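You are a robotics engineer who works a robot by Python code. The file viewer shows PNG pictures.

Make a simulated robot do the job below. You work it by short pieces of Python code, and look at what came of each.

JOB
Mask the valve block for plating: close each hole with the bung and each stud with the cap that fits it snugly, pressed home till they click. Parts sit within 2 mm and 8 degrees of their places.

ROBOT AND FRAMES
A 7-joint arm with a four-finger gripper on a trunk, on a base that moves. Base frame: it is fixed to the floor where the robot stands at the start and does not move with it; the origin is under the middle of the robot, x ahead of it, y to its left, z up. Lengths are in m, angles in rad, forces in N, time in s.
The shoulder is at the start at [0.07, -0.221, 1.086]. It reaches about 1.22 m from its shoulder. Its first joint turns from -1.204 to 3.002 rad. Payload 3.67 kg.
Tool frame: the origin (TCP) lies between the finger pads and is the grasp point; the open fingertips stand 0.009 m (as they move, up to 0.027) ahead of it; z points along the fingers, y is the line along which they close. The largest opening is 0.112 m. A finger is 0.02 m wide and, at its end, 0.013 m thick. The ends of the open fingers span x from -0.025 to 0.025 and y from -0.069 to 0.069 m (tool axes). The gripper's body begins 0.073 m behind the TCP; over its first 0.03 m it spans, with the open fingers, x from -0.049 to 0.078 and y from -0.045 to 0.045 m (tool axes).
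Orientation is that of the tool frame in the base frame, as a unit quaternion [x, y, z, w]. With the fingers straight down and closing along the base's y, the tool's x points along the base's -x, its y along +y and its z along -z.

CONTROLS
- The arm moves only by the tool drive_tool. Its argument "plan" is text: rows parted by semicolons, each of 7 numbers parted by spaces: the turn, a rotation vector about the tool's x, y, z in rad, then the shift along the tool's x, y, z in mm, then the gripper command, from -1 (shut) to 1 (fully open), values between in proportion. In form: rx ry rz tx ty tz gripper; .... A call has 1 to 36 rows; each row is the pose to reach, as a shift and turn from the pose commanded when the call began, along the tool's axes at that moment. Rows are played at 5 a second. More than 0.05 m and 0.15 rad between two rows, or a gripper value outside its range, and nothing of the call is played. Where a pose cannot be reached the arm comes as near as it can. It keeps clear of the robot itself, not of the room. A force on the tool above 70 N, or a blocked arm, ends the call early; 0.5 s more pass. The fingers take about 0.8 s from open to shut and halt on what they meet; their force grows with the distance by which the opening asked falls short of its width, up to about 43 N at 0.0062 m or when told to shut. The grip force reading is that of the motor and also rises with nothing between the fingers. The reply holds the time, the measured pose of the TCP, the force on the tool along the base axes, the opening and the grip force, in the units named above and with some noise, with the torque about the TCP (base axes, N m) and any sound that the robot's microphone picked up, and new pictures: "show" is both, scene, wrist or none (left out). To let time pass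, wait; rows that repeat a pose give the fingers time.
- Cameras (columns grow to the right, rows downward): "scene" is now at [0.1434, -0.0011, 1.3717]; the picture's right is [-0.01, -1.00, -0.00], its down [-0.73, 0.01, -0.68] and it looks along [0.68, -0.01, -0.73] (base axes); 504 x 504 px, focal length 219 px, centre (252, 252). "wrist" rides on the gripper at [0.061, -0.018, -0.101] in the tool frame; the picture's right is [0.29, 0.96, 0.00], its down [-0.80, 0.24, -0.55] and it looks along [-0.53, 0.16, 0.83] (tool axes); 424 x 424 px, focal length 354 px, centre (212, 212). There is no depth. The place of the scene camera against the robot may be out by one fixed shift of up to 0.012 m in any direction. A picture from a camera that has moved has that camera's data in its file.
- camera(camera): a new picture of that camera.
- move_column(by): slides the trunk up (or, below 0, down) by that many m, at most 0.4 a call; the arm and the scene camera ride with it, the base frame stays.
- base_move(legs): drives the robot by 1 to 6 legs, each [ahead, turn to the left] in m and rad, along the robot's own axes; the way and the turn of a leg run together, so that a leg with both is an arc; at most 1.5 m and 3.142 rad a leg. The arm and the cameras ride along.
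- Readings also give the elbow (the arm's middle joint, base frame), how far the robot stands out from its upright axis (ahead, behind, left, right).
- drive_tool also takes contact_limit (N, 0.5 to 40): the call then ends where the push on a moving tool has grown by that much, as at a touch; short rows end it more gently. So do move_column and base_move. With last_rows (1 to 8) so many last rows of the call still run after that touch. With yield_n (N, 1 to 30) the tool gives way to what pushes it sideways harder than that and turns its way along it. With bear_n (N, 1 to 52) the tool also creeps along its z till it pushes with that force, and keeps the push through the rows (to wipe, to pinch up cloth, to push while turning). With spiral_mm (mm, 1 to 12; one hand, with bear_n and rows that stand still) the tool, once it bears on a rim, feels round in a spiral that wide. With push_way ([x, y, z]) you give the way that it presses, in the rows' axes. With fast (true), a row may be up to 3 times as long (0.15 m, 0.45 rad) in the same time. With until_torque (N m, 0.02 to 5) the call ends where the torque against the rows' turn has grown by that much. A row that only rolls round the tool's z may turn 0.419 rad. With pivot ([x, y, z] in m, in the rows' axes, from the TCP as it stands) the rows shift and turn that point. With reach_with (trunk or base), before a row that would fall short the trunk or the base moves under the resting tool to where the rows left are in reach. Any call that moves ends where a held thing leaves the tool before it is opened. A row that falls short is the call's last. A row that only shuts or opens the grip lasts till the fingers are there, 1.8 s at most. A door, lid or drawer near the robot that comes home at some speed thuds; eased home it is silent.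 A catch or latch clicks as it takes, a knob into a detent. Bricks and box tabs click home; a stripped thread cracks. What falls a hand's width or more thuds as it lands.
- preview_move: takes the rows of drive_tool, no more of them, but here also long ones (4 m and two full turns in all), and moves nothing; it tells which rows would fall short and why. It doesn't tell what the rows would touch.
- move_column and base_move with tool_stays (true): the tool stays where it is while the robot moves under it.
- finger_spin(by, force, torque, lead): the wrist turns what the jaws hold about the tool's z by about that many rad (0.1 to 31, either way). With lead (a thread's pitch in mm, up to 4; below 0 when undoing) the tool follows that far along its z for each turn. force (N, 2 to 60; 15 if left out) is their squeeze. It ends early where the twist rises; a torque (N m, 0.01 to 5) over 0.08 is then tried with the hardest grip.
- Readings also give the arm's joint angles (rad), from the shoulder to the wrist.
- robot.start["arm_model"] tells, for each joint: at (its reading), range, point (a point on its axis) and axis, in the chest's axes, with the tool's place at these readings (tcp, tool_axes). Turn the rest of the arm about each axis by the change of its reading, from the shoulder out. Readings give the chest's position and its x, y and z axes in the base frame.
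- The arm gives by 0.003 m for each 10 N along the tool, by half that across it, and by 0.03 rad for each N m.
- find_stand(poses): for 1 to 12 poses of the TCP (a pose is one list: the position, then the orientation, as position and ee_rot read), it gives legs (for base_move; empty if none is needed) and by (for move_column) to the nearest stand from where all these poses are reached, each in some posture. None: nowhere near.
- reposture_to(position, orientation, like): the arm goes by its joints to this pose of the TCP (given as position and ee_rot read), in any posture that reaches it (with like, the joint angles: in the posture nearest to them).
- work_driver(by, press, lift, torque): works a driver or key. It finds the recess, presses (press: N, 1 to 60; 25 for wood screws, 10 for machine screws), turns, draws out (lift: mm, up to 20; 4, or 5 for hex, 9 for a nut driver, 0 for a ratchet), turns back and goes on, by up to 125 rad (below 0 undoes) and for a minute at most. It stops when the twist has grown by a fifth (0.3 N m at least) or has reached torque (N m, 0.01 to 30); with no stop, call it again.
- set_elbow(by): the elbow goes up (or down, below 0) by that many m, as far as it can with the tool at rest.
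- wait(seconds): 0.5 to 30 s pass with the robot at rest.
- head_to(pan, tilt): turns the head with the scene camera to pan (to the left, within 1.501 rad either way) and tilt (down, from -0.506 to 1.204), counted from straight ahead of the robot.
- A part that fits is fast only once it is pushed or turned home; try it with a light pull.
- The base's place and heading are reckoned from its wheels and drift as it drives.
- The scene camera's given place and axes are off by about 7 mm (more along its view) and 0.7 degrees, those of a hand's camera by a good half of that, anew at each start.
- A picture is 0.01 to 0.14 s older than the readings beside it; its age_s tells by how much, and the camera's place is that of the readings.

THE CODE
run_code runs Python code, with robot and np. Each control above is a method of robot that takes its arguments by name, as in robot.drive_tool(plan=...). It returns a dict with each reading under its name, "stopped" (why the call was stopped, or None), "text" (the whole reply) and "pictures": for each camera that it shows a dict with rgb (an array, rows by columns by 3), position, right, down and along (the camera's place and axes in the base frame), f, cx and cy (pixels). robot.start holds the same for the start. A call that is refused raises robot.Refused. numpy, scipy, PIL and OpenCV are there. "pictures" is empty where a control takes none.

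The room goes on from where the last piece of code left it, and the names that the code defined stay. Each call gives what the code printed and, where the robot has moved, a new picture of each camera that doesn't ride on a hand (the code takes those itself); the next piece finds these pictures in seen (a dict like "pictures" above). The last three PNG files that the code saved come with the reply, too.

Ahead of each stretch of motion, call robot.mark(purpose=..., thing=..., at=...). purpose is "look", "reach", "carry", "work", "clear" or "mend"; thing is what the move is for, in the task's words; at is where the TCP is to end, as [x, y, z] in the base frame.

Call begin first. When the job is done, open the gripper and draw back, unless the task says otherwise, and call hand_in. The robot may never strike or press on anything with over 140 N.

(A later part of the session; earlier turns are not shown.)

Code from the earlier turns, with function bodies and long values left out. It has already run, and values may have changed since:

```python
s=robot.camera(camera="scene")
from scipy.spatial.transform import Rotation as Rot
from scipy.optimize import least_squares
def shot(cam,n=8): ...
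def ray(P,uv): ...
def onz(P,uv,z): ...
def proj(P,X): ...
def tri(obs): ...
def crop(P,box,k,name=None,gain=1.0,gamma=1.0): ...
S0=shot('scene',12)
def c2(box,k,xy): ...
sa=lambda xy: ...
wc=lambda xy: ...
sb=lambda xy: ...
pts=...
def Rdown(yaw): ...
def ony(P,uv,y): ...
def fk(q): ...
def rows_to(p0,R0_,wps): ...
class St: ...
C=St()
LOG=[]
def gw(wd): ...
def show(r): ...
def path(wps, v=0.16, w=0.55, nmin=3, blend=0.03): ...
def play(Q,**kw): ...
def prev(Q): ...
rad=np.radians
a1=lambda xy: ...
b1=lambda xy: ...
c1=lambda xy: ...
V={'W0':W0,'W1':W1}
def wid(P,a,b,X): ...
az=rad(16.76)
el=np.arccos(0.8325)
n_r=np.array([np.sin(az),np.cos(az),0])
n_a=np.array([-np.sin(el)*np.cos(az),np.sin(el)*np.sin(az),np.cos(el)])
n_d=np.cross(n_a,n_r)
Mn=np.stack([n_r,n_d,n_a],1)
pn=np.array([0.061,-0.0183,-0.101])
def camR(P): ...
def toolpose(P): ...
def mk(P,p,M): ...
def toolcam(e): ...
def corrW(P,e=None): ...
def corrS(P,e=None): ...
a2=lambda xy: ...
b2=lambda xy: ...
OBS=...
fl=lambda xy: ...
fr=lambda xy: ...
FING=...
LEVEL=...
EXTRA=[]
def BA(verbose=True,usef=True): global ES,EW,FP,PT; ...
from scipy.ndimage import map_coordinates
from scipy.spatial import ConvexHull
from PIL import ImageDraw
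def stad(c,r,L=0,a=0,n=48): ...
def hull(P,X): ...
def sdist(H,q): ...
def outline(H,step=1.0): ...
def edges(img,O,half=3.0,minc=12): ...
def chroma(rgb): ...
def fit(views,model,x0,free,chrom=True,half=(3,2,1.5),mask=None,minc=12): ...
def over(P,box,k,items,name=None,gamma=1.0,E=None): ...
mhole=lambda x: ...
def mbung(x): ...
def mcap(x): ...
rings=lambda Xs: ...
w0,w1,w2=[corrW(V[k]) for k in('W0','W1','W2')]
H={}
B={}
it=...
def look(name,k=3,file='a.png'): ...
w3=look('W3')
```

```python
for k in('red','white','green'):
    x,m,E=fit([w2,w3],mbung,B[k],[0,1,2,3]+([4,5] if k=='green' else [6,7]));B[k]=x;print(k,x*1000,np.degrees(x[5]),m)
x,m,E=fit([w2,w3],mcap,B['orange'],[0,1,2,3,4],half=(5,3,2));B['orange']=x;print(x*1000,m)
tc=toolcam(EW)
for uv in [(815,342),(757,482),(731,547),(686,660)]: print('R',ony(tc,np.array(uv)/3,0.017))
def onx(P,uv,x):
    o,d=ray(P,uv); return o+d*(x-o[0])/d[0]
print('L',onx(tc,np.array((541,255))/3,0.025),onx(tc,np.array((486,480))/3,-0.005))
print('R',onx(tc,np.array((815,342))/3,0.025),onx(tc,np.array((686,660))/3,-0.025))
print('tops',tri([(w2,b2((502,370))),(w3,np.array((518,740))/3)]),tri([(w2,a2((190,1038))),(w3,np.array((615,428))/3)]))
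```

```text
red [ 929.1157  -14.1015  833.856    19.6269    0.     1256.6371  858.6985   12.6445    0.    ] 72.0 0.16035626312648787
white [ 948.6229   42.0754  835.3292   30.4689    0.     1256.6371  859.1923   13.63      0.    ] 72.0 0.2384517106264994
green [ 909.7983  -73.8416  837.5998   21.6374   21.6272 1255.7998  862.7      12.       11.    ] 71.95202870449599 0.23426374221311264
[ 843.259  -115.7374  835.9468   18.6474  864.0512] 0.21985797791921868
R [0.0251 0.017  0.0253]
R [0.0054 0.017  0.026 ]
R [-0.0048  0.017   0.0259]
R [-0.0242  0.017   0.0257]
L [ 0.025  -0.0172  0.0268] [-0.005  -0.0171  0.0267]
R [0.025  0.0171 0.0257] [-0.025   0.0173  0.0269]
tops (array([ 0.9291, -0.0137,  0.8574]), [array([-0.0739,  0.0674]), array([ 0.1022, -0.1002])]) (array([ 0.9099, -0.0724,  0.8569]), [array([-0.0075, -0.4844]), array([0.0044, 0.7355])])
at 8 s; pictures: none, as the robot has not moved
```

```python
OBS+=[('redT','W3',np.array((518,740))/3),('greenT','W3',np.array((615,429))/3),('whiteT','W3',np.array((445.5,953))/3),('screw','W3',np.array((711,987))/3)]
BA()
pg=np.array([0.9097,-0.0730,0.8685])
robot.mark(purpose="reach",thing="green oblong bung",at=pg.tolist())
Q=path([(pg,rad(72),gw(0.028))],v=0.06)
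Q=np.r_[Q,[[*pg,rad(72),-1]]]
r=play(Q)
w4=look('W4')
```

```text
EW [-1.8511  2.3926 -0.5338 -0.8043 -2.5918 -2.3229] sd [0.5056 0.2194 0.9197 1.2548 1.5319 1.1284]
ES [-0.8081 -3.6609  4.0829 10.7828  9.9721 -4.3678] FP [24.9516  5.1506 56.0331  9.0016] rms 0.47380860556705684
NL [0.6902 0.2788 0.8597] [0.4 0.6 1.1] W0:-0.0,-0.1 W1:0.0,-0.0 S0:-0.3,-0.7
NR [0.6464 0.1352 0.8595] [0.3 0.4 1.1] W0:-0.5,0.2 W1:0.3,0.2 S0:0.2,-0.4
FR [0.7326 0.1085 0.8597] [0.4 0.4 1.1] W0:0.3,1.0 W1:0.2,-0.6 S0:-0.3,-0.1
FL [0.777  0.2524 0.8599] [0.5 0.6 1.1] W0:0.9,-0.2 W1:-0.5,-0.5 S0:-0.2,-0.1
hs [0.7073 0.2473 0.8597] [0.4 0.6 1.1] W0:0.4,0.4 W1:0.0,-0.5 S0:0.0,-0.4
hb [0.6926 0.1994 0.8597] [0.3 0.5 1.1] W0:0.3,0.1 W1:-0.1,-0.2 S0:-0.1,-0.2
slot [0.7226 0.1532 0.8596] [0.4 0.4 1.1] W0:-0.5,-0.2 W1:0.2,0.4 S0:0.4,-0.4
NRb [0.6472 0.1355 0.8176] [0.4 0.4 1.4] W0:-0.3,-0.4 W1:-0.1,0.3 S0:0.2,0.3
sB [0.6758 0.1505 0.879 ] [0.4 0.4 1.2] W0:-0.1,-0.2 W1:-0.0,0.1
sS [0.7433 0.2148 0.8805] [0.5 0.6 1.3] W0:0.0,0.3 W1:0.1,-0.2
tc [0.6992 0.3906 0.8184] [0.6 1.  1.5] S0:0.2,1.3 W0:0.1,3.3 W1:0.6,-1.1
purpleT [ 0.891  -0.1304  0.8597] [0.3 0.5 1.4] S0:0.3,0.6 W2:-0.0,0.0
orangeT [ 0.8431 -0.1158  0.8633] [0.3 0.6 1.7] S0:0.6,0.0 W2:-0.0,0.1
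greenT [ 0.9098 -0.0735  0.8596] [0.2 0.7 1.4] S0:0.4,0.6 W2:-0.7,-1.6 W3:0.4,1.0
redT [ 0.9288 -0.0153  0.8596] [0.3 0.9 1.4] S0:-0.4,0.4 W2:-0.6,-0.3 W3:0.4,0.2
whiteT [0.9484 0.0409 0.8596] [0.4 1.2 1.4] S0:-0.3,0.6 W2:-1.0,0.1 W3:0.6,-0.1
yellowT [ 0.8821 -0.0229  0.8634] [0.3 1.1 1.7] S0:-0.3,0.1 W2:-0.0,-0.0
pinkT [0.8939 0.0288 0.8634] [0.4 1.4 1.7] S0:-0.1,-0.2 W2:0.0,-0.0
cNL [0.8812 0.0993 0.8374] [0.4 1.7 1.8] S0:-0.4,0.1 W2:-0.0,-0.1
cFL [0.9867 0.0647 0.8373] [0.8 1.6 1.9] S0:0.1,-0.7 W2:0.1,0.0
screw [0.8915 0.0821 0.8369] [0.3 1.5 1.5] S0:-0.2,-0.6 W2:-0.2,0.4 W3:0.2,-0.4
fing [-0.3 -0.3 -0.1  0.4  0.3  0.1 -0.1 -0.6  0.1 -0.1 -0.2  0.1 -0.3  0.5 -0.1 -0.2]
time: 9.7
position: [0.9108, -0.0724, 0.87]
ee_rot: [-0.587, 0.809, 0.001, -0.001]
wrist_force: [0.6, 0.2, 3.1]
torque: [-0.03, 0.03, 0.04]
width: 0.0132
grasp_force: 42.7
joint angles: [2.032, 0.216, 0.696, 1.25, -0.815, -1.098, -0.623]
elbow: [0.5415, -0.3105, 1.2878]
joints allow a turn about the tool's z of: [4.189, -2.443]
chest position: [-0.0001, -0.0016, 1.0857]
cmd [ 0.9097 -0.073   0.8685] 72.0 stopped None rot err [ 0.0004  0.0028 -0.0013]
tool [ 0.9094 -0.0722  0.8701] minus cmd [-0.3338  0.7638  1.6287] rot [-1.0519  3.4503  0.4861]
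at 10 s; pictures: scene, a.png
```

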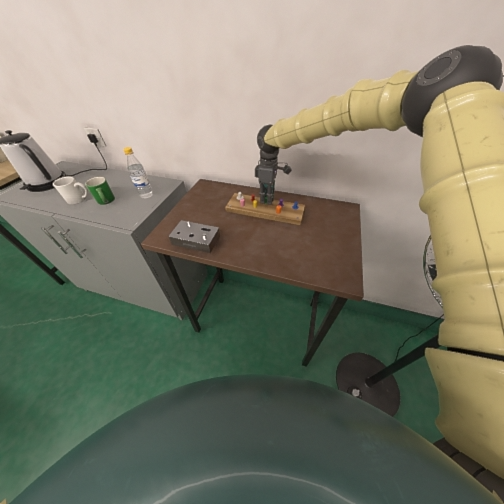

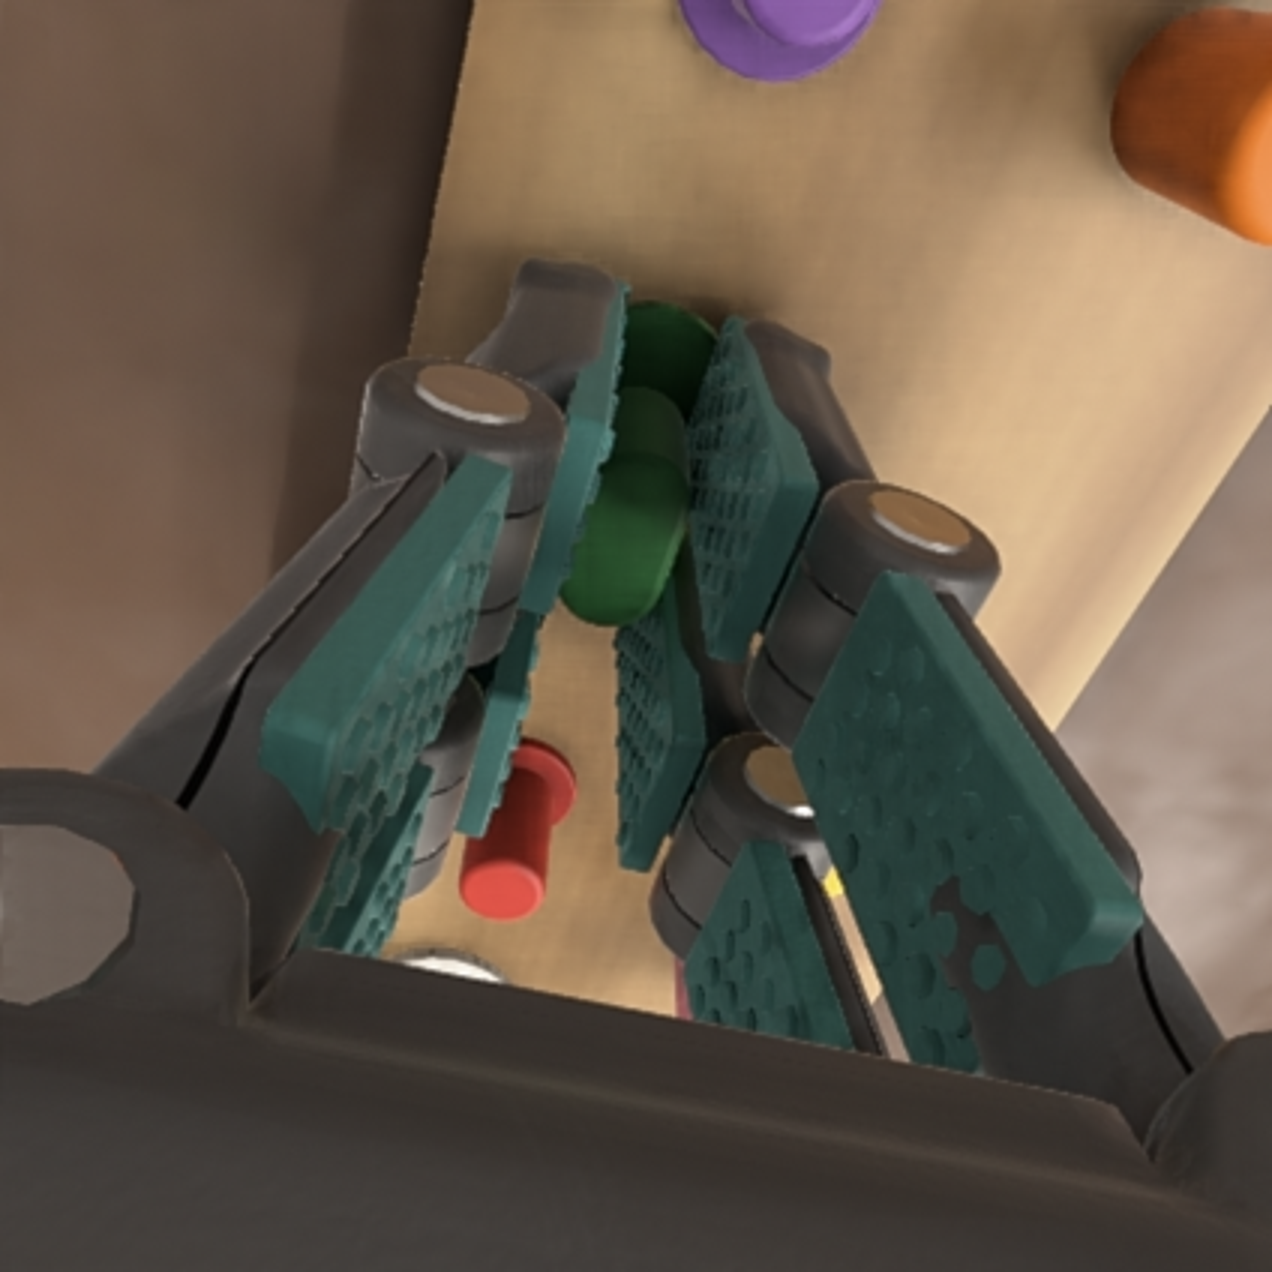

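```python
ps=np.array([0.7227,0.1542,0.926])
robot.mark(purpose="carry",thing="green oblong bung",at=[0.7227,0.1542,0.894])
Q=path([(C.p+[0,0,0.085],rad(72),-1),(ps+[0,0,0.03],rad(72.8),-1),(ps,rad(72.8),-1)],v=0.14,blend=0.035)
print(np.round(Q[:,:3],4))
r=play(Q)
w5=look('W5')
over(w5,(0,0,424,424),3,[mhole(x)[0] for x in H.values()],'b.png')
```

```text
[[ 0.9097 -0.073   0.873 ]
 [ 0.9097 -0.073   0.8867]
 [ 0.9097 -0.073   0.9094]
 [ 0.9062 -0.0687  0.9354]
 [ 0.8916 -0.051   0.9491]
 [ 0.8745 -0.0303  0.9535]
 [ 0.8572 -0.0092  0.9542]
 [ 0.8399  0.0118  0.9544]
 [ 0.8226  0.0328  0.9547]
 [ 0.8053  0.0539  0.9549]
 [ 0.788   0.0749  0.9551]
 [ 0.7707  0.0959  0.9554]
 [ 0.7534  0.1169  0.9551]
 [ 0.7361  0.1379  0.9528]
 [ 0.7232  0.1536  0.944 ]
 [ 0.7227  0.1542  0.9305]
 [ 0.7227  0.1542  0.926 ]]
time: 13.5
position: [0.7218, 0.1555, 0.9266]
ee_rot: [-0.595, 0.804, 0.002, 0.002]
wrist_force: [-0.4, 0.3, 0.3]
torque: [0.0, -0.04, 0.02]
width: 0.0132
grasp_force: 42.8
joint angles: [2.246, -0.003, 0.806, 1.583, -0.733, -0.984, -0.232]
elbow: [0.4904, -0.1931, 1.3921]
joints allow a turn about the tool's z of: [1.745, -2.967]
chest position: [0.0003, -0.0, 1.0849]
cmd [0.7227 0.1542 0.926 ] 72.8 stopped None rot err [ 0.0056 -0.0008  0.0036]
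tool [0.7204 0.155  0.9256] minus cmd [-2.3239  0.783  -0.3841] rot [4.947  0.7807 1.592 ]
at 13 s; pictures: scene, a.png, b.png
```

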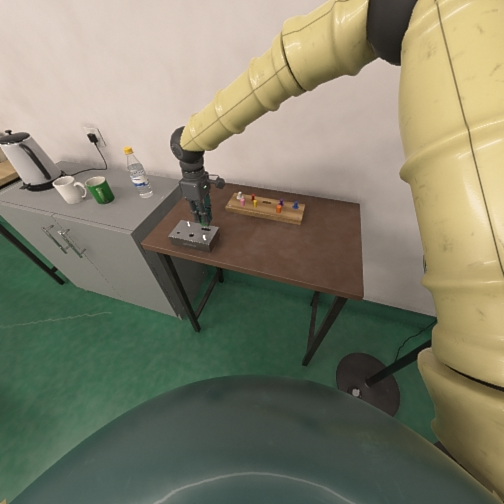

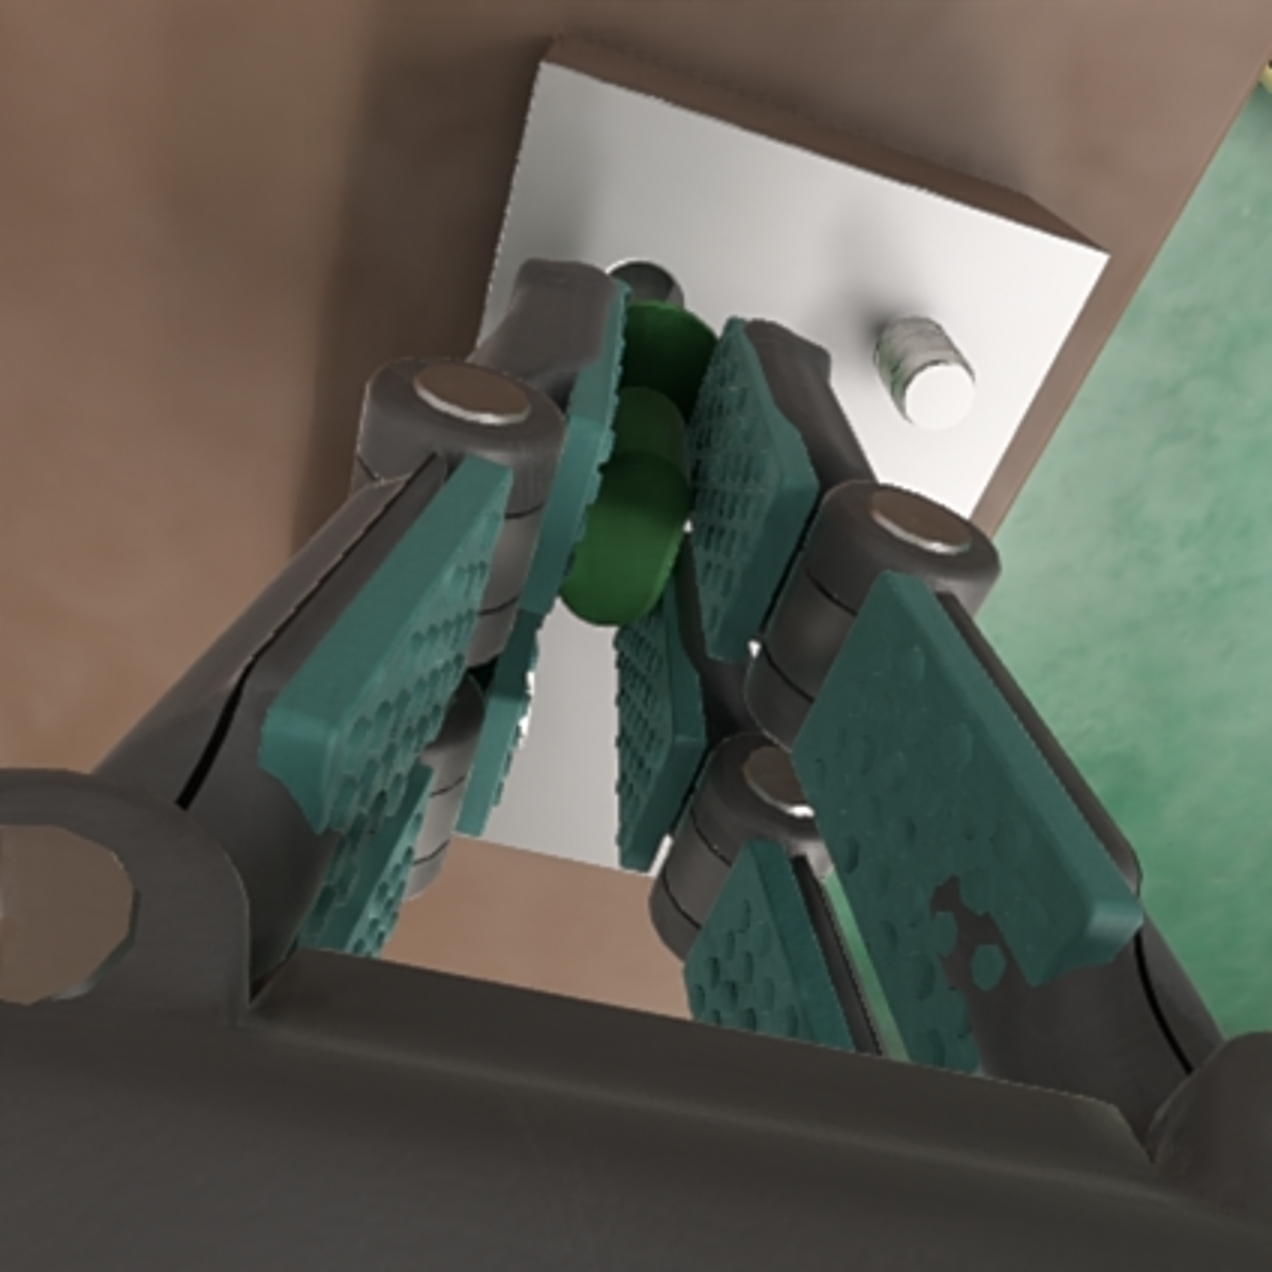

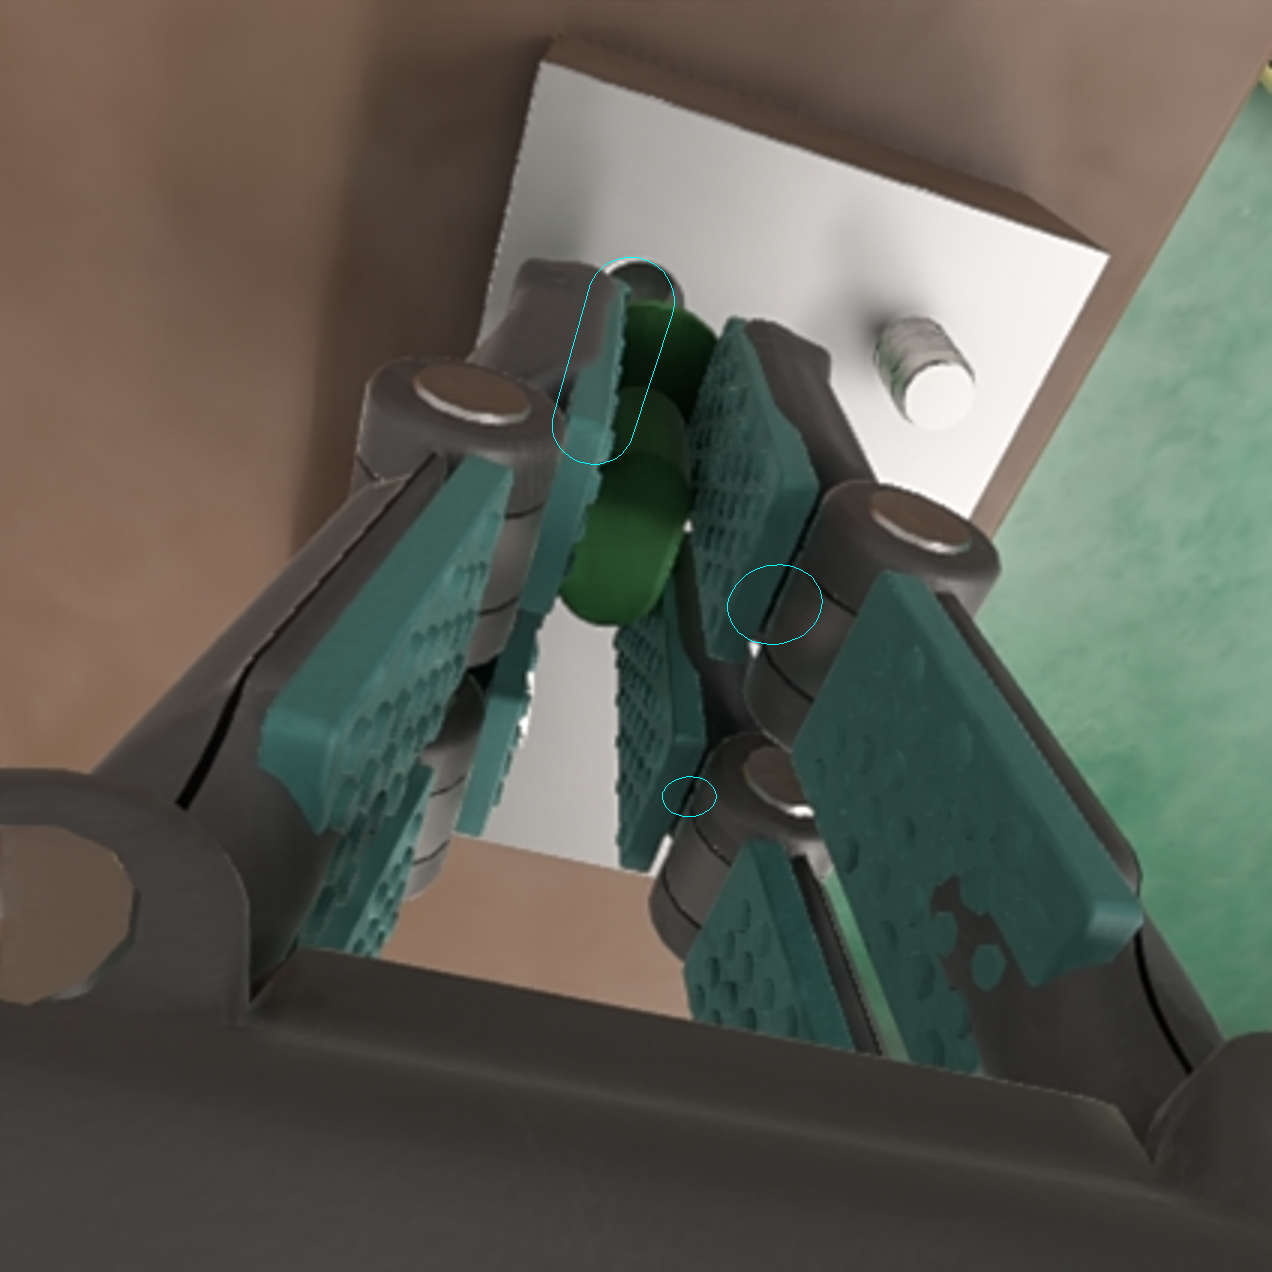

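```python
print(V['W5']['sd'],V['W4']['sd'],V['W3']['sd'])
w5b=look('W5b',file=None);print(np.abs(V['W5b']['rgb']-V['W5']['rgb']).mean())
crop(w5b,(170,0,380,160),6,'a.png');crop(w5b,(175,75,255,215),10,'b.png',gamma=0.55);crop(w5b,(280,95,340,155),16,'c.png',gamma=1.5)
```

```text
[0. 0. 0.] [0. 0. 0.] [0. 0. 0.]
tool [0.7204 0.155  0.9256] minus cmd [-2.3239  0.783  -0.3841] rot [4.947  0.7807 1.592 ]
4.22366
at 13 s; pictures: a.png, b.png, c.png
```

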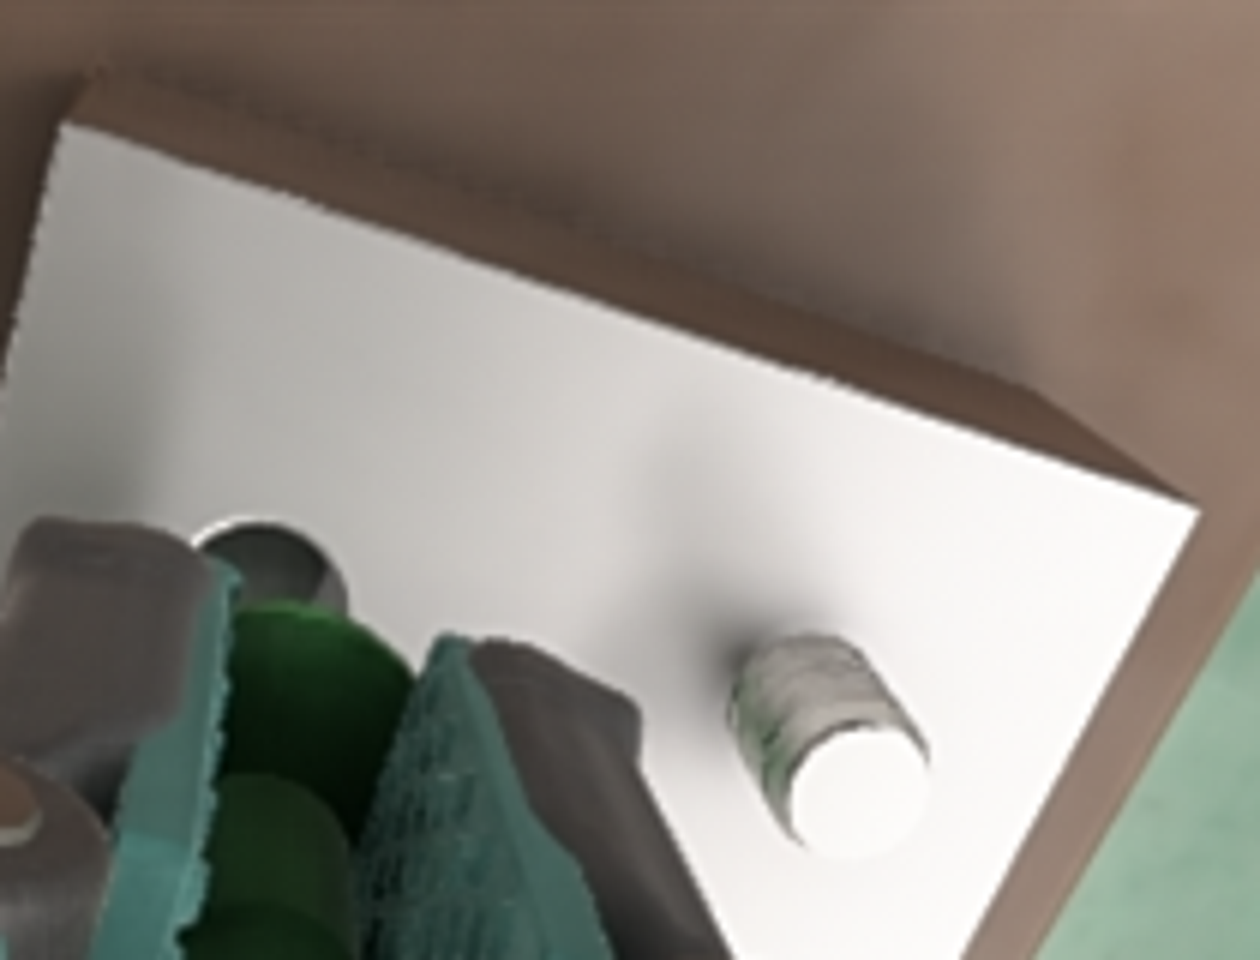

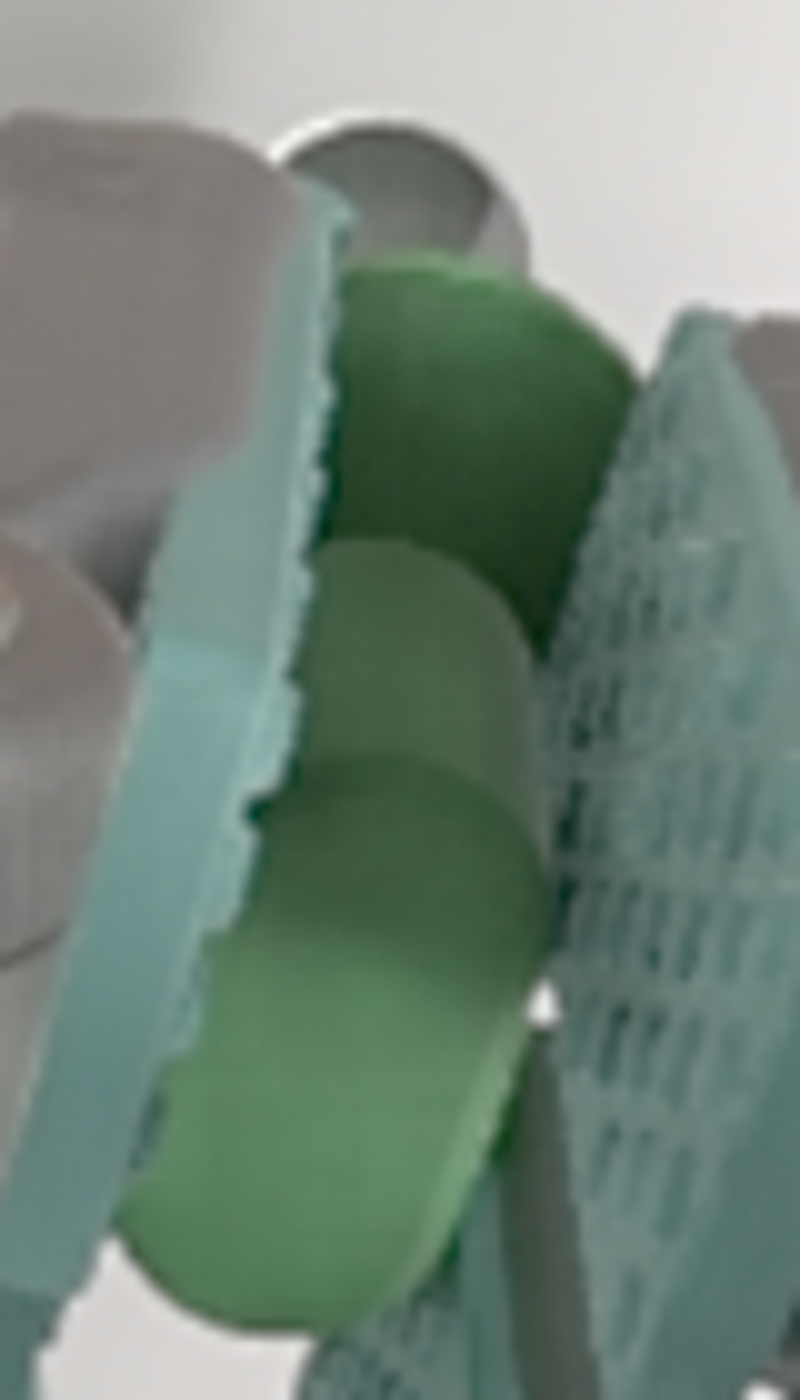

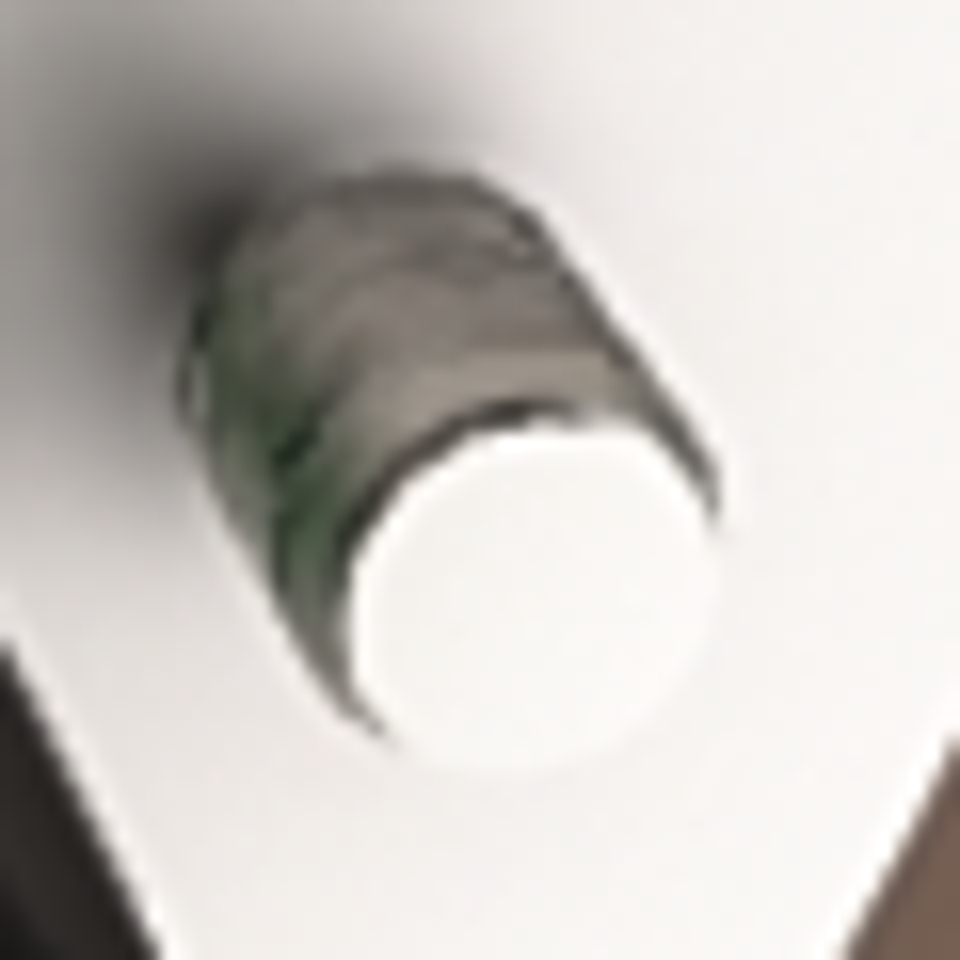

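```python
a5=lambda xy:c2((170,0),6,xy)
OBS+=[('NR','W5',a5((1202,511))),('FR','W5',a5((61,121))),('NRb','W5',a5((1028,385))),('sB','W5',c2((280,95),16,(537,598))),('redT','W4',np.array((502,888))/3)]
DV={}
def corrW(P,e=None,dv=None):
    if e is None: e=EW
    p,R=toolpose(P)
    if dv is not None: p=p+dv[:3];R=Rot.from_rotvec(dv[3:]).as_matrix()@R
    Q=mk(P,p+R@(pn+e[:3]),R@Rot.from_rotvec(e[3:6]).as_matrix()@Mn);Q['tp']=p;Q['tR']=R
    return Q
def cam(v): return corrW(V[v],EW,DV.get(v))
def BA(verbose=True,sp=0.0005,sr=0.0007):
    global EW,ES,PT,FP,DV
    names=list(dict.fromkeys(o[0] for o in OBS))
    names=[n for n in names if sum(o[0]==n for o in OBS)>1]
    X0=np.array([tri([(V[v],uv) for n,v,uv in OBS if n==k])[0] for k in names])
    ob=[o for o in OBS if o[0] in names];vs=sorted(set(o[1] for o in ob));ws=[v for v in vs if v[0]=='W'];n0=16+6*len(ws)
    def res(x):
        ew,es,fp=x[:6],x[6:12],x[12:16];X=dict(zip(names,x[n0:].reshape(-1,3)));dv=dict(zip(ws,x[16:n0].reshape(-1,6)))
        cams={v:(corrS(V[v],es) if v[0]=='S' else corrW(V[v],ew,dv[v])) for v in vs}
        r=[(proj(cams[v],X[n])-uv)/(0.5 if v[0]=='S' else 0.35) for n,v,uv in ob]
        tc=toolcam(ew);xs=[fp[0],fp[1],-fp[1],-fp[0]]
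        r+=[(proj(tc,[xs[i],s*fp[2],fp[3]])-uv)/0.6 for s,i,uv in FING]
        r+=[ew[:3]/0.004,ew[3:]/0.007,es[:3]/0.012,es[3:]/0.012,(fp-[0.025,0.005,0.056,0.009])/[0.0005,0.0005,0.0005,0.0004]]
        r+=[d/np.r_[[sp]*3,[sr]*3] for d in dv.values()]
        for L in LEVEL:
            z=np.array([X[n][2] for n in L if n in X]);r.append((z-z.mean())/0.0004)
        for f in EXTRA: r.append(np.atleast_1d(f(X)))
        return np.concatenate(r)
    x0=np.r_[np.zeros(12),0.025,0.005,0.056,0.009,np.zeros(n0-16),X0.ravel()]
    s=least_squares(res,x0,x_scale=0.001,loss='soft_l1',f_scale=2)
    sd=np.sqrt(np.diag(np.linalg.inv(s.jac.T@s.jac)))
    EW,ES,FP=s.x[:6],s.x[6:12],s.x[12:16];PT=dict(zip(names,s.x[n0:].reshape(-1,3)));DV=dict(zip(ws,s.x[16:n0].reshape(-1,6)))
    print('EW',EW*1000,'sd',sd[:6]*1000);print('ES',ES*1000,'FP',FP*1000,'cost',s.cost)
    for v in ws: print(v,np.round(DV[v]*1000,2))
    if verbose:
        for i,n in enumerate(names): print(n,PT[n],np.round(sd[n0+3*i:n0+3+3*i]*1000,1),' '.join('%s:%.1f,%.1f'%(o[1],*s.fun[2*j:2*j+2]) for j,o in enumerate(ob) if o[0]==n))
BA(False,sp=0.00005,sr=0.0001);BA()
w1,w5=cam('W1'),cam('W5');tc=toolcam(EW);tc['rgb']=V['W5b']['rgb']
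zb=np.mean([PT[k][2] for k in LEVEL[0]])
for k in H:
    H[k][2]=zb-0.0003;H[k],m,E=fit([w1],mhole,H[k],[0,1,3]+([4,5] if k=='slot' else []),chrom=False);print(k,H[k][:5]*1000,np.degrees(H[k][5]))
mstud=lambda x:[np.r_[stad([x[0],x[1],x[2]],x[3]/2),stad([x[0],x[1],x[4]-.001],x[3]/2),stad([x[0],x[1],x[4]],x[3]/2-.001)]]
SB,m,E=fit([w5],mstud,[*PT['sB'][:2],zb,0.012,PT['sB'][2]],[0,1,3],chrom=False);print('sB',SB*1000,m)
over(w5,(170,0,380,160),6,[mhole(H['slot'])[0]]+rings(mstud(SB)),'a.png',E=E)
b5=lambda xy:c2((175,75),10,xy)
fl_=np.array([b5(p) for p in[(350,262),(410,252),(480,260),(540,283),(590,320),(640,375)]])
hb_=np.array([b5(p) for p in[(320,545),(380,537),(440,548),(490,580),(525,635)]])
ht_=np.array([b5(p) for p in[(118,1230),(160,1285),(220,1322),(280,1334),(350,1320),(420,1260),(470,1160),(520,1030),(548,920),(520,830),(460,775),(390,752),(320,765)]])
def gm(x): return [stad([x[0],x[1],x[2]+.002],0.0106,0.0218),stad([x[0],x[1],x[2]],x[3]/2,x[4]),stad([x[0],x[1],x[5]],x[3]/2,x[4])]
def res(x): return np.r_[np.concatenate([sdist([hull(tc,X)],e) for X,e in zip(gm(x),(fl_,hb_,ht_))]),(x[2]-0.0315)/0.002*0.3]
s=least_squares(res,[0.001,0,0.032,0.013,0.011,0.011],x_scale=0.001);print(s.x*1000,np.round(s.fun,1));GH=s.x
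over(tc,(175,75,255,215),10,gm(s.x),'b.png',gamma=0.55)
print('slot in tool',w5['tR'].T@(H['slot'][:3]-w5['tp'])*1000)
w4=cam('W4');print('green in tool',w4['tR'].T@(PT['greenT']-w4['tp'])*1000)
```

```text
EW [-0.3016  2.0238 -2.6555 -1.2675 -5.2275 -1.96  ] sd [0.6104 0.1864 1.078  1.1631 1.3576 1.0956]
ES [-5.1095 -0.825   7.5733  6.611   7.0456 -7.5476] FP [25.4774  5.2574 57.1825  9.0089] cost 44.76023887313387
W0 [-0.   -0.02  0.   -0.01 -0.   -0.01]
W1 [-0.03  0.06  0.01  0.03  0.02  0.01]
W2 [ 0.02 -0.02 -0.01 -0.01 -0.01 -0.01]
W3 [-0.04  0.05  0.03  0.01  0.    0.01]
W4 [ 0.01 -0.02 -0.02 -0.    0.   -0.  ]
W5 [ 0.03 -0.04 -0.01 -0.01 -0.01  0.01]
EW [-2.0014  2.2111 -0.732  -1.8307 -0.7729 -2.5143] sd [0.5659 0.3203 0.9399 1.9886 2.3761 1.3645]
ES [-5.3024  1.1618  5.5459  4.1427  6.9748 -7.7073] FP [24.9607  5.1511 56.1038  9.0114] cost 17.914374003609186
W0 [ 0.07 -0.11  0.17  0.03 -0.11 -0.03]
W1 [-0.37  0.58 -0.26 -0.14  0.13  0.15]
W2 [ 0.29  0.02  0.2   0.09 -0.06 -0.  ]
W3 [-0.35  0.43  0.16 -0.01 -0.02  0.03]
W4 [ 0.06 -0.34 -0.35 -0.04  0.01 -0.02]
W5 [ 0.28 -0.57  0.05  0.04  0.02 -0.09]
NL [0.6894 0.2788 0.8599] [0.6 0.8 1.3] W0:-0.1,-0.5 W1:-0.1,0.2 S0:-0.2,-0.8
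NR [0.6458 0.1357 0.8597] [0.5 0.6 1.2] W0:0.3,0.4 W1:0.2,1.1 S0:-0.0,-0.5 W5:0.3,-0.7
FR [0.7317 0.109  0.86  ] [0.5 0.6 1.3] W0:0.9,1.0 W1:0.6,0.1 S0:-0.7,0.3 W5:-0.1,-0.6
FL [0.776  0.2523 0.8601] [0.7 0.8 1.3] W0:0.7,-0.6 W1:-0.6,-0.2 S0:-0.3,0.1
hs [0.7065 0.2473 0.86  ] [0.6 0.8 1.3] W0:0.3,0.1 W1:-0.1,-0.3 S0:0.1,-0.4
hb [0.6918 0.1995 0.86  ] [0.6 0.7 1.3] W0:0.3,-0.2 W1:-0.2,-0.1 S0:-0.1,-0.2
slot [0.7217 0.1533 0.8598] [0.6 0.7 1.3] W0:-0.5,-0.4 W1:0.1,0.4 S0:0.3,-0.2
NRb [0.6464 0.1354 0.8178] [0.5 0.6 1.4] W0:-1.0,-0.7 W1:-0.8,-0.7 S0:0.1,0.3 W5:0.0,1.2
sB [0.6746 0.1504 0.8803] [0.5 0.6 1.2] W0:-1.2,-0.2 W1:0.8,-0.1 W5:-0.4,0.2
sS [0.7424 0.2148 0.8807] [0.7 0.8 1.5] W0:-0.0,-0.1 W1:-0.0,0.0
tc [0.6984 0.3906 0.8183] [0.8 1.2 1.8] S0:0.0,1.3 W0:0.0,2.5 W1:0.5,-1.0
purpleT [ 0.8909 -0.1311  0.8627] [0.4 0.7 1.6] S0:-0.1,0.3 W2:-0.0,-0.0
orangeT [ 0.8434 -0.1163  0.8649] [0.5 0.7 1.8] S0:0.1,0.0 W2:-0.0,0.0
greenT [ 0.9094 -0.0746  0.8627] [0.4 0.8 1.6] S0:0.2,0.3 W2:-0.3,-0.1 W3:0.2,0.1
redT [ 0.9281 -0.0175  0.8628] [0.4 1.2 1.6] S0:0.0,0.1 W2:0.0,0.1 W3:0.0,0.3 W4:-0.0,-0.3
whiteT [0.9473 0.0379 0.8626] [0.6 1.6 1.6] S0:0.6,0.4 W2:-0.3,-0.2 W3:0.2,0.3
yellowT [ 0.8821 -0.024   0.865 ] [0.4 1.2 1.8] S0:-0.3,0.2 W2:-0.0,-0.0
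pinkT [0.8939 0.0273 0.8649] [0.5 1.5 1.8] S0:0.2,-0.2 W2:0.0,0.0
cNL [0.8813 0.098  0.8384] [0.6 1.8 1.9] S0:-0.2,0.1 W2:-0.0,-0.0
cFL [0.9862 0.0634 0.8384] [0.9 1.7 1.9] S0:0.1,-0.3 W2:0.0,0.0
screw [0.8913 0.0802 0.8387] [0.5 1.8 1.8] S0:0.3,-0.8 W2:0.3,0.6 W3:-0.2,-0.4
hs [706.6018 247.7524 859.623   11.3277   0.    ] 73.0
hb [691.8495 199.9028 859.623   17.5435   0.    ] 73.0
slot [721.5467 153.8823 859.623   13.7067  21.729 ] 72.79813439004191
sB [674.3229 150.8903 859.923   11.8665 880.303 ] 0.13688570303290248
Traceback (most recent call last):
  File "code17", line 45, in <module>
    over(w5,(170,0,380,160),6,[mhole(H['slot'])[0]]+rings(mstud(SB)),'a.png',E=E)
    ~~~~^^^^^^^^^^^^^^^^^^^^^^^^^^^^^^^^^^^^^^^^^^^^^^^^^^^^^^^^^^^^^^^^^^^^^^^^^
  File "code11", line 50, in over
    for p in (E-box[:2])*k: d.ellipse([p[0]-1.5,p[1]-1.5,p[0]+1.5,p[1]+1.5],fill=(255,0,0))
              ~^~~~~~~~
TypeError: unsupported operand type(s) for -: 'list' and 'tuple'
at 13 s; pictures: none, as the robot has not moved
```

```python
over(w5,(170,0,380,160),6,[mhole(H['slot'])[0]]+rings(mstud(SB)),'a.png',E=E[0])
b5=lambda xy:c2((175,75),10,xy)
fl_=np.array([b5(p) for p in[(350,262),(410,252),(480,260),(540,283),(590,320),(640,375)]])
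hb_=np.array([b5(p) for p in[(320,545),(380,537),(440,548),(490,580),(525,635)]])
ht_=np.array([b5(p) for p in[(118,1230),(160,1285),(220,1322),(280,1334),(350,1320),(420,1260),(470,1160),(520,1030),(548,920),(520,830),(460,775),(390,752),(320,765)]])
def gm(x): return [stad([x[0],x[1],x[2]+.002],0.0106,0.0218),stad([x[0],x[1],x[2]],x[3]/2,x[4]),stad([x[0],x[1],x[5]],x[3]/2,x[4])]
def res(x): return np.r_[np.concatenate([sdist([hull(tc,X)],e) for X,e in zip(gm(x),(fl_,hb_,ht_))]),(x[2]-0.0300)/0.0015*0.3]
s=least_squares(res,[0.001,0,0.032,0.013,0.011,0.011],x_scale=0.001);print(s.x*1000,np.round(s.fun,1));GH=s.x
over(tc,(175,75,255,215),10,gm(s.x),'b.png',gamma=0.55)
print('slot in tool',w5['tR'].T@(H['slot'][:3]-w5['tp'])*1000)
w4=cam('W4');print('green in tool',w4['tR'].T@(PT['greenT']-w4['tp'])*1000)
sl_=np.array([b5(p) for p in[(280,166),(320,136),(380,121),(440,133),(490,172),(520,220),(530,262)]])
s=least_squares(lambda y:sdist([hull(w5,mhole(np.r_[y,H['slot'][2:]])[0])],sl_),H['slot'][:2],x_scale=.001);print(s.x,s.fun,w5['tR'].T@(np.r_[s.x,H['slot'][2]]-w5['tp'])*1000)
print(w5['tp'],C.p)
```

```text
[ 2.1721 -0.2562 26.3749 12.0025 11.03    6.0435] [ 0.   0.4  0.3  0.2 -0.3 -0.4 -0.4 -0.4 -0.   0.3  0.5  0.2 -0.1  0.1  0.2  0.  -0.7  0.1  0.3 -0.2 -0.2  0.1  0.4 -0.3 -0.7]
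slot in tool [ 0.5469 -1.1517 66.0369]
green in tool [ 1.8986 -0.5994  7.1084]
[0.7211 0.1537] [-0.064   0.0516  0.1048  0.0456 -0.2282 -0.052   0.1933] [ 0.8811 -0.8391 66.0361]
[0.7207 0.1544 0.9257] [0.7227 0.1542 0.926 ]
at 13 s; pictures: a.png, b.png
```

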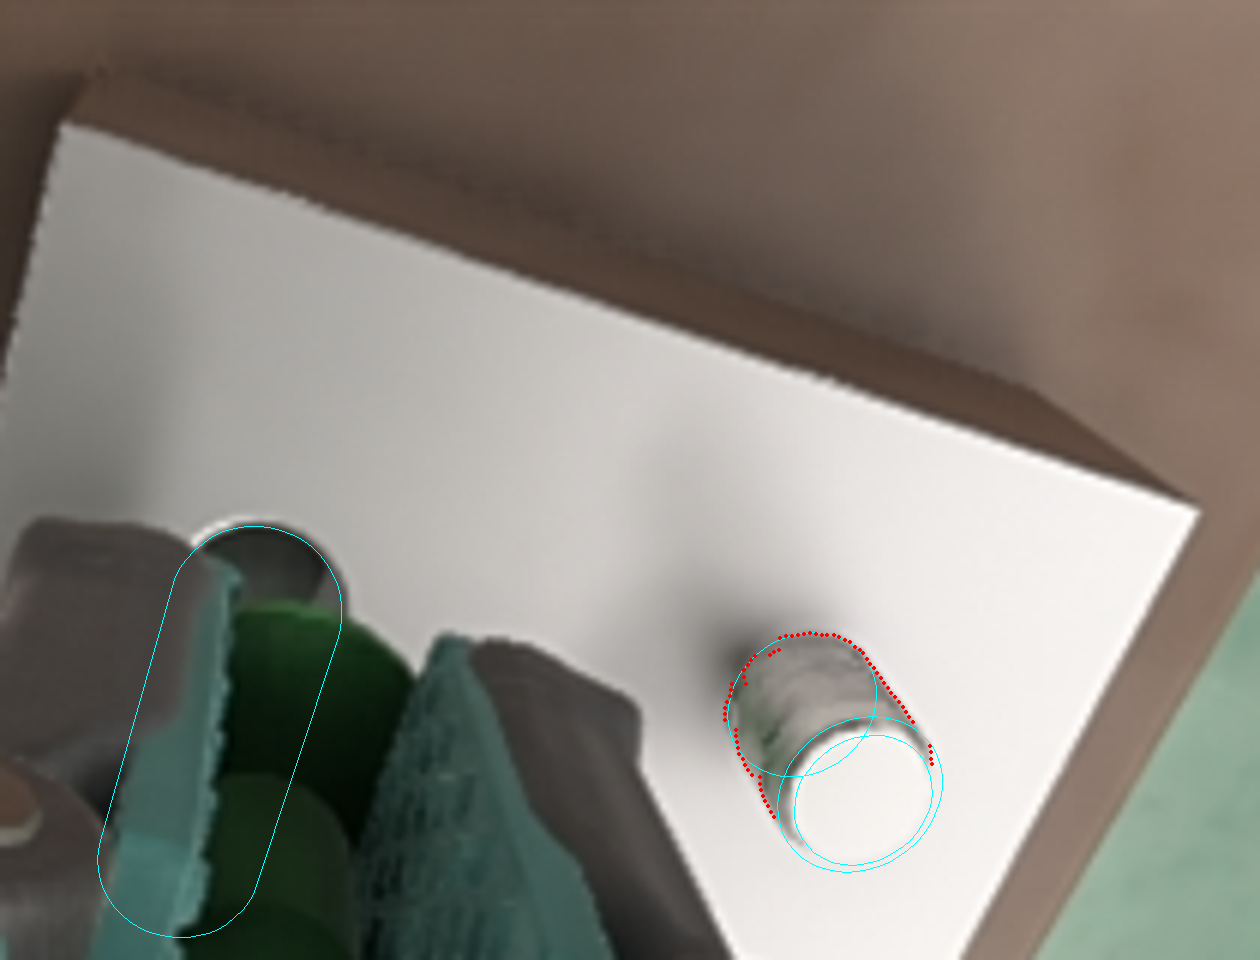

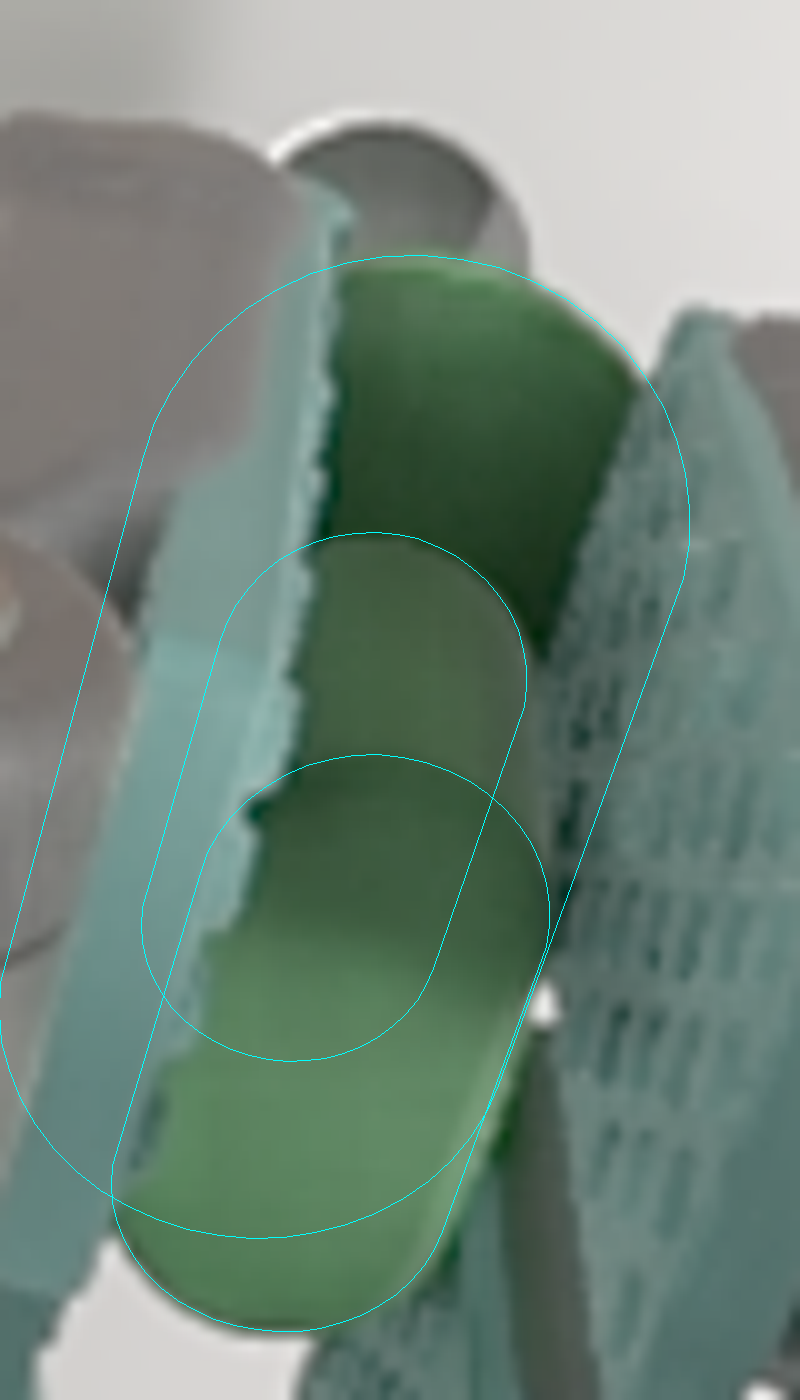

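```python
pt_=np.array([0.7229,0.1549,0.889])
Q=path([([*pt_[:2],0.915],rad(72.75),-1),(pt_,rad(72.75),-1)],v=0.02,blend=0.002)
r=play(Q,contact_limit=4)
w6=look('W6')
```

```text
time: 16.1
position: [0.7233, 0.1547, 0.8989]
ee_rot: [-0.595, 0.804, 0.002, 0.002]
wrist_force: [-1.0, -0.1, -3.0]
torque: [0.03, 0.0, 0.04]
width: 0.0132
grasp_force: 42.8
joint angles: [2.213, -0.014, 0.792, 1.585, -0.759, -0.951, -0.216]
elbow: [0.4977, -0.1866, 1.3777]
joints allow a turn about the tool's z of: [1.745, -2.967]
chest position: [-0.001, -0.0001, 1.086]
stopped in row 11: the force on the tool changed by as much as was asked; the commanded pose now lies on the row's line, as far along as the tool got
cmd [0.7229 0.1549 0.889 ] 72.75 stopped stopped in row 11: the force on the tool changed by as much as was asked; the commanded pose now lies on the row's line, as far along as the tool got rot err [ 0.0056 -0.0008  0.0045]
tool [0.7227 0.1556 0.8991] minus cmd [-0.2026  0.6858 10.082 ] rot [ 5.9693 -0.092   1.9381]
at 16 s; pictures: scene, a.png
```

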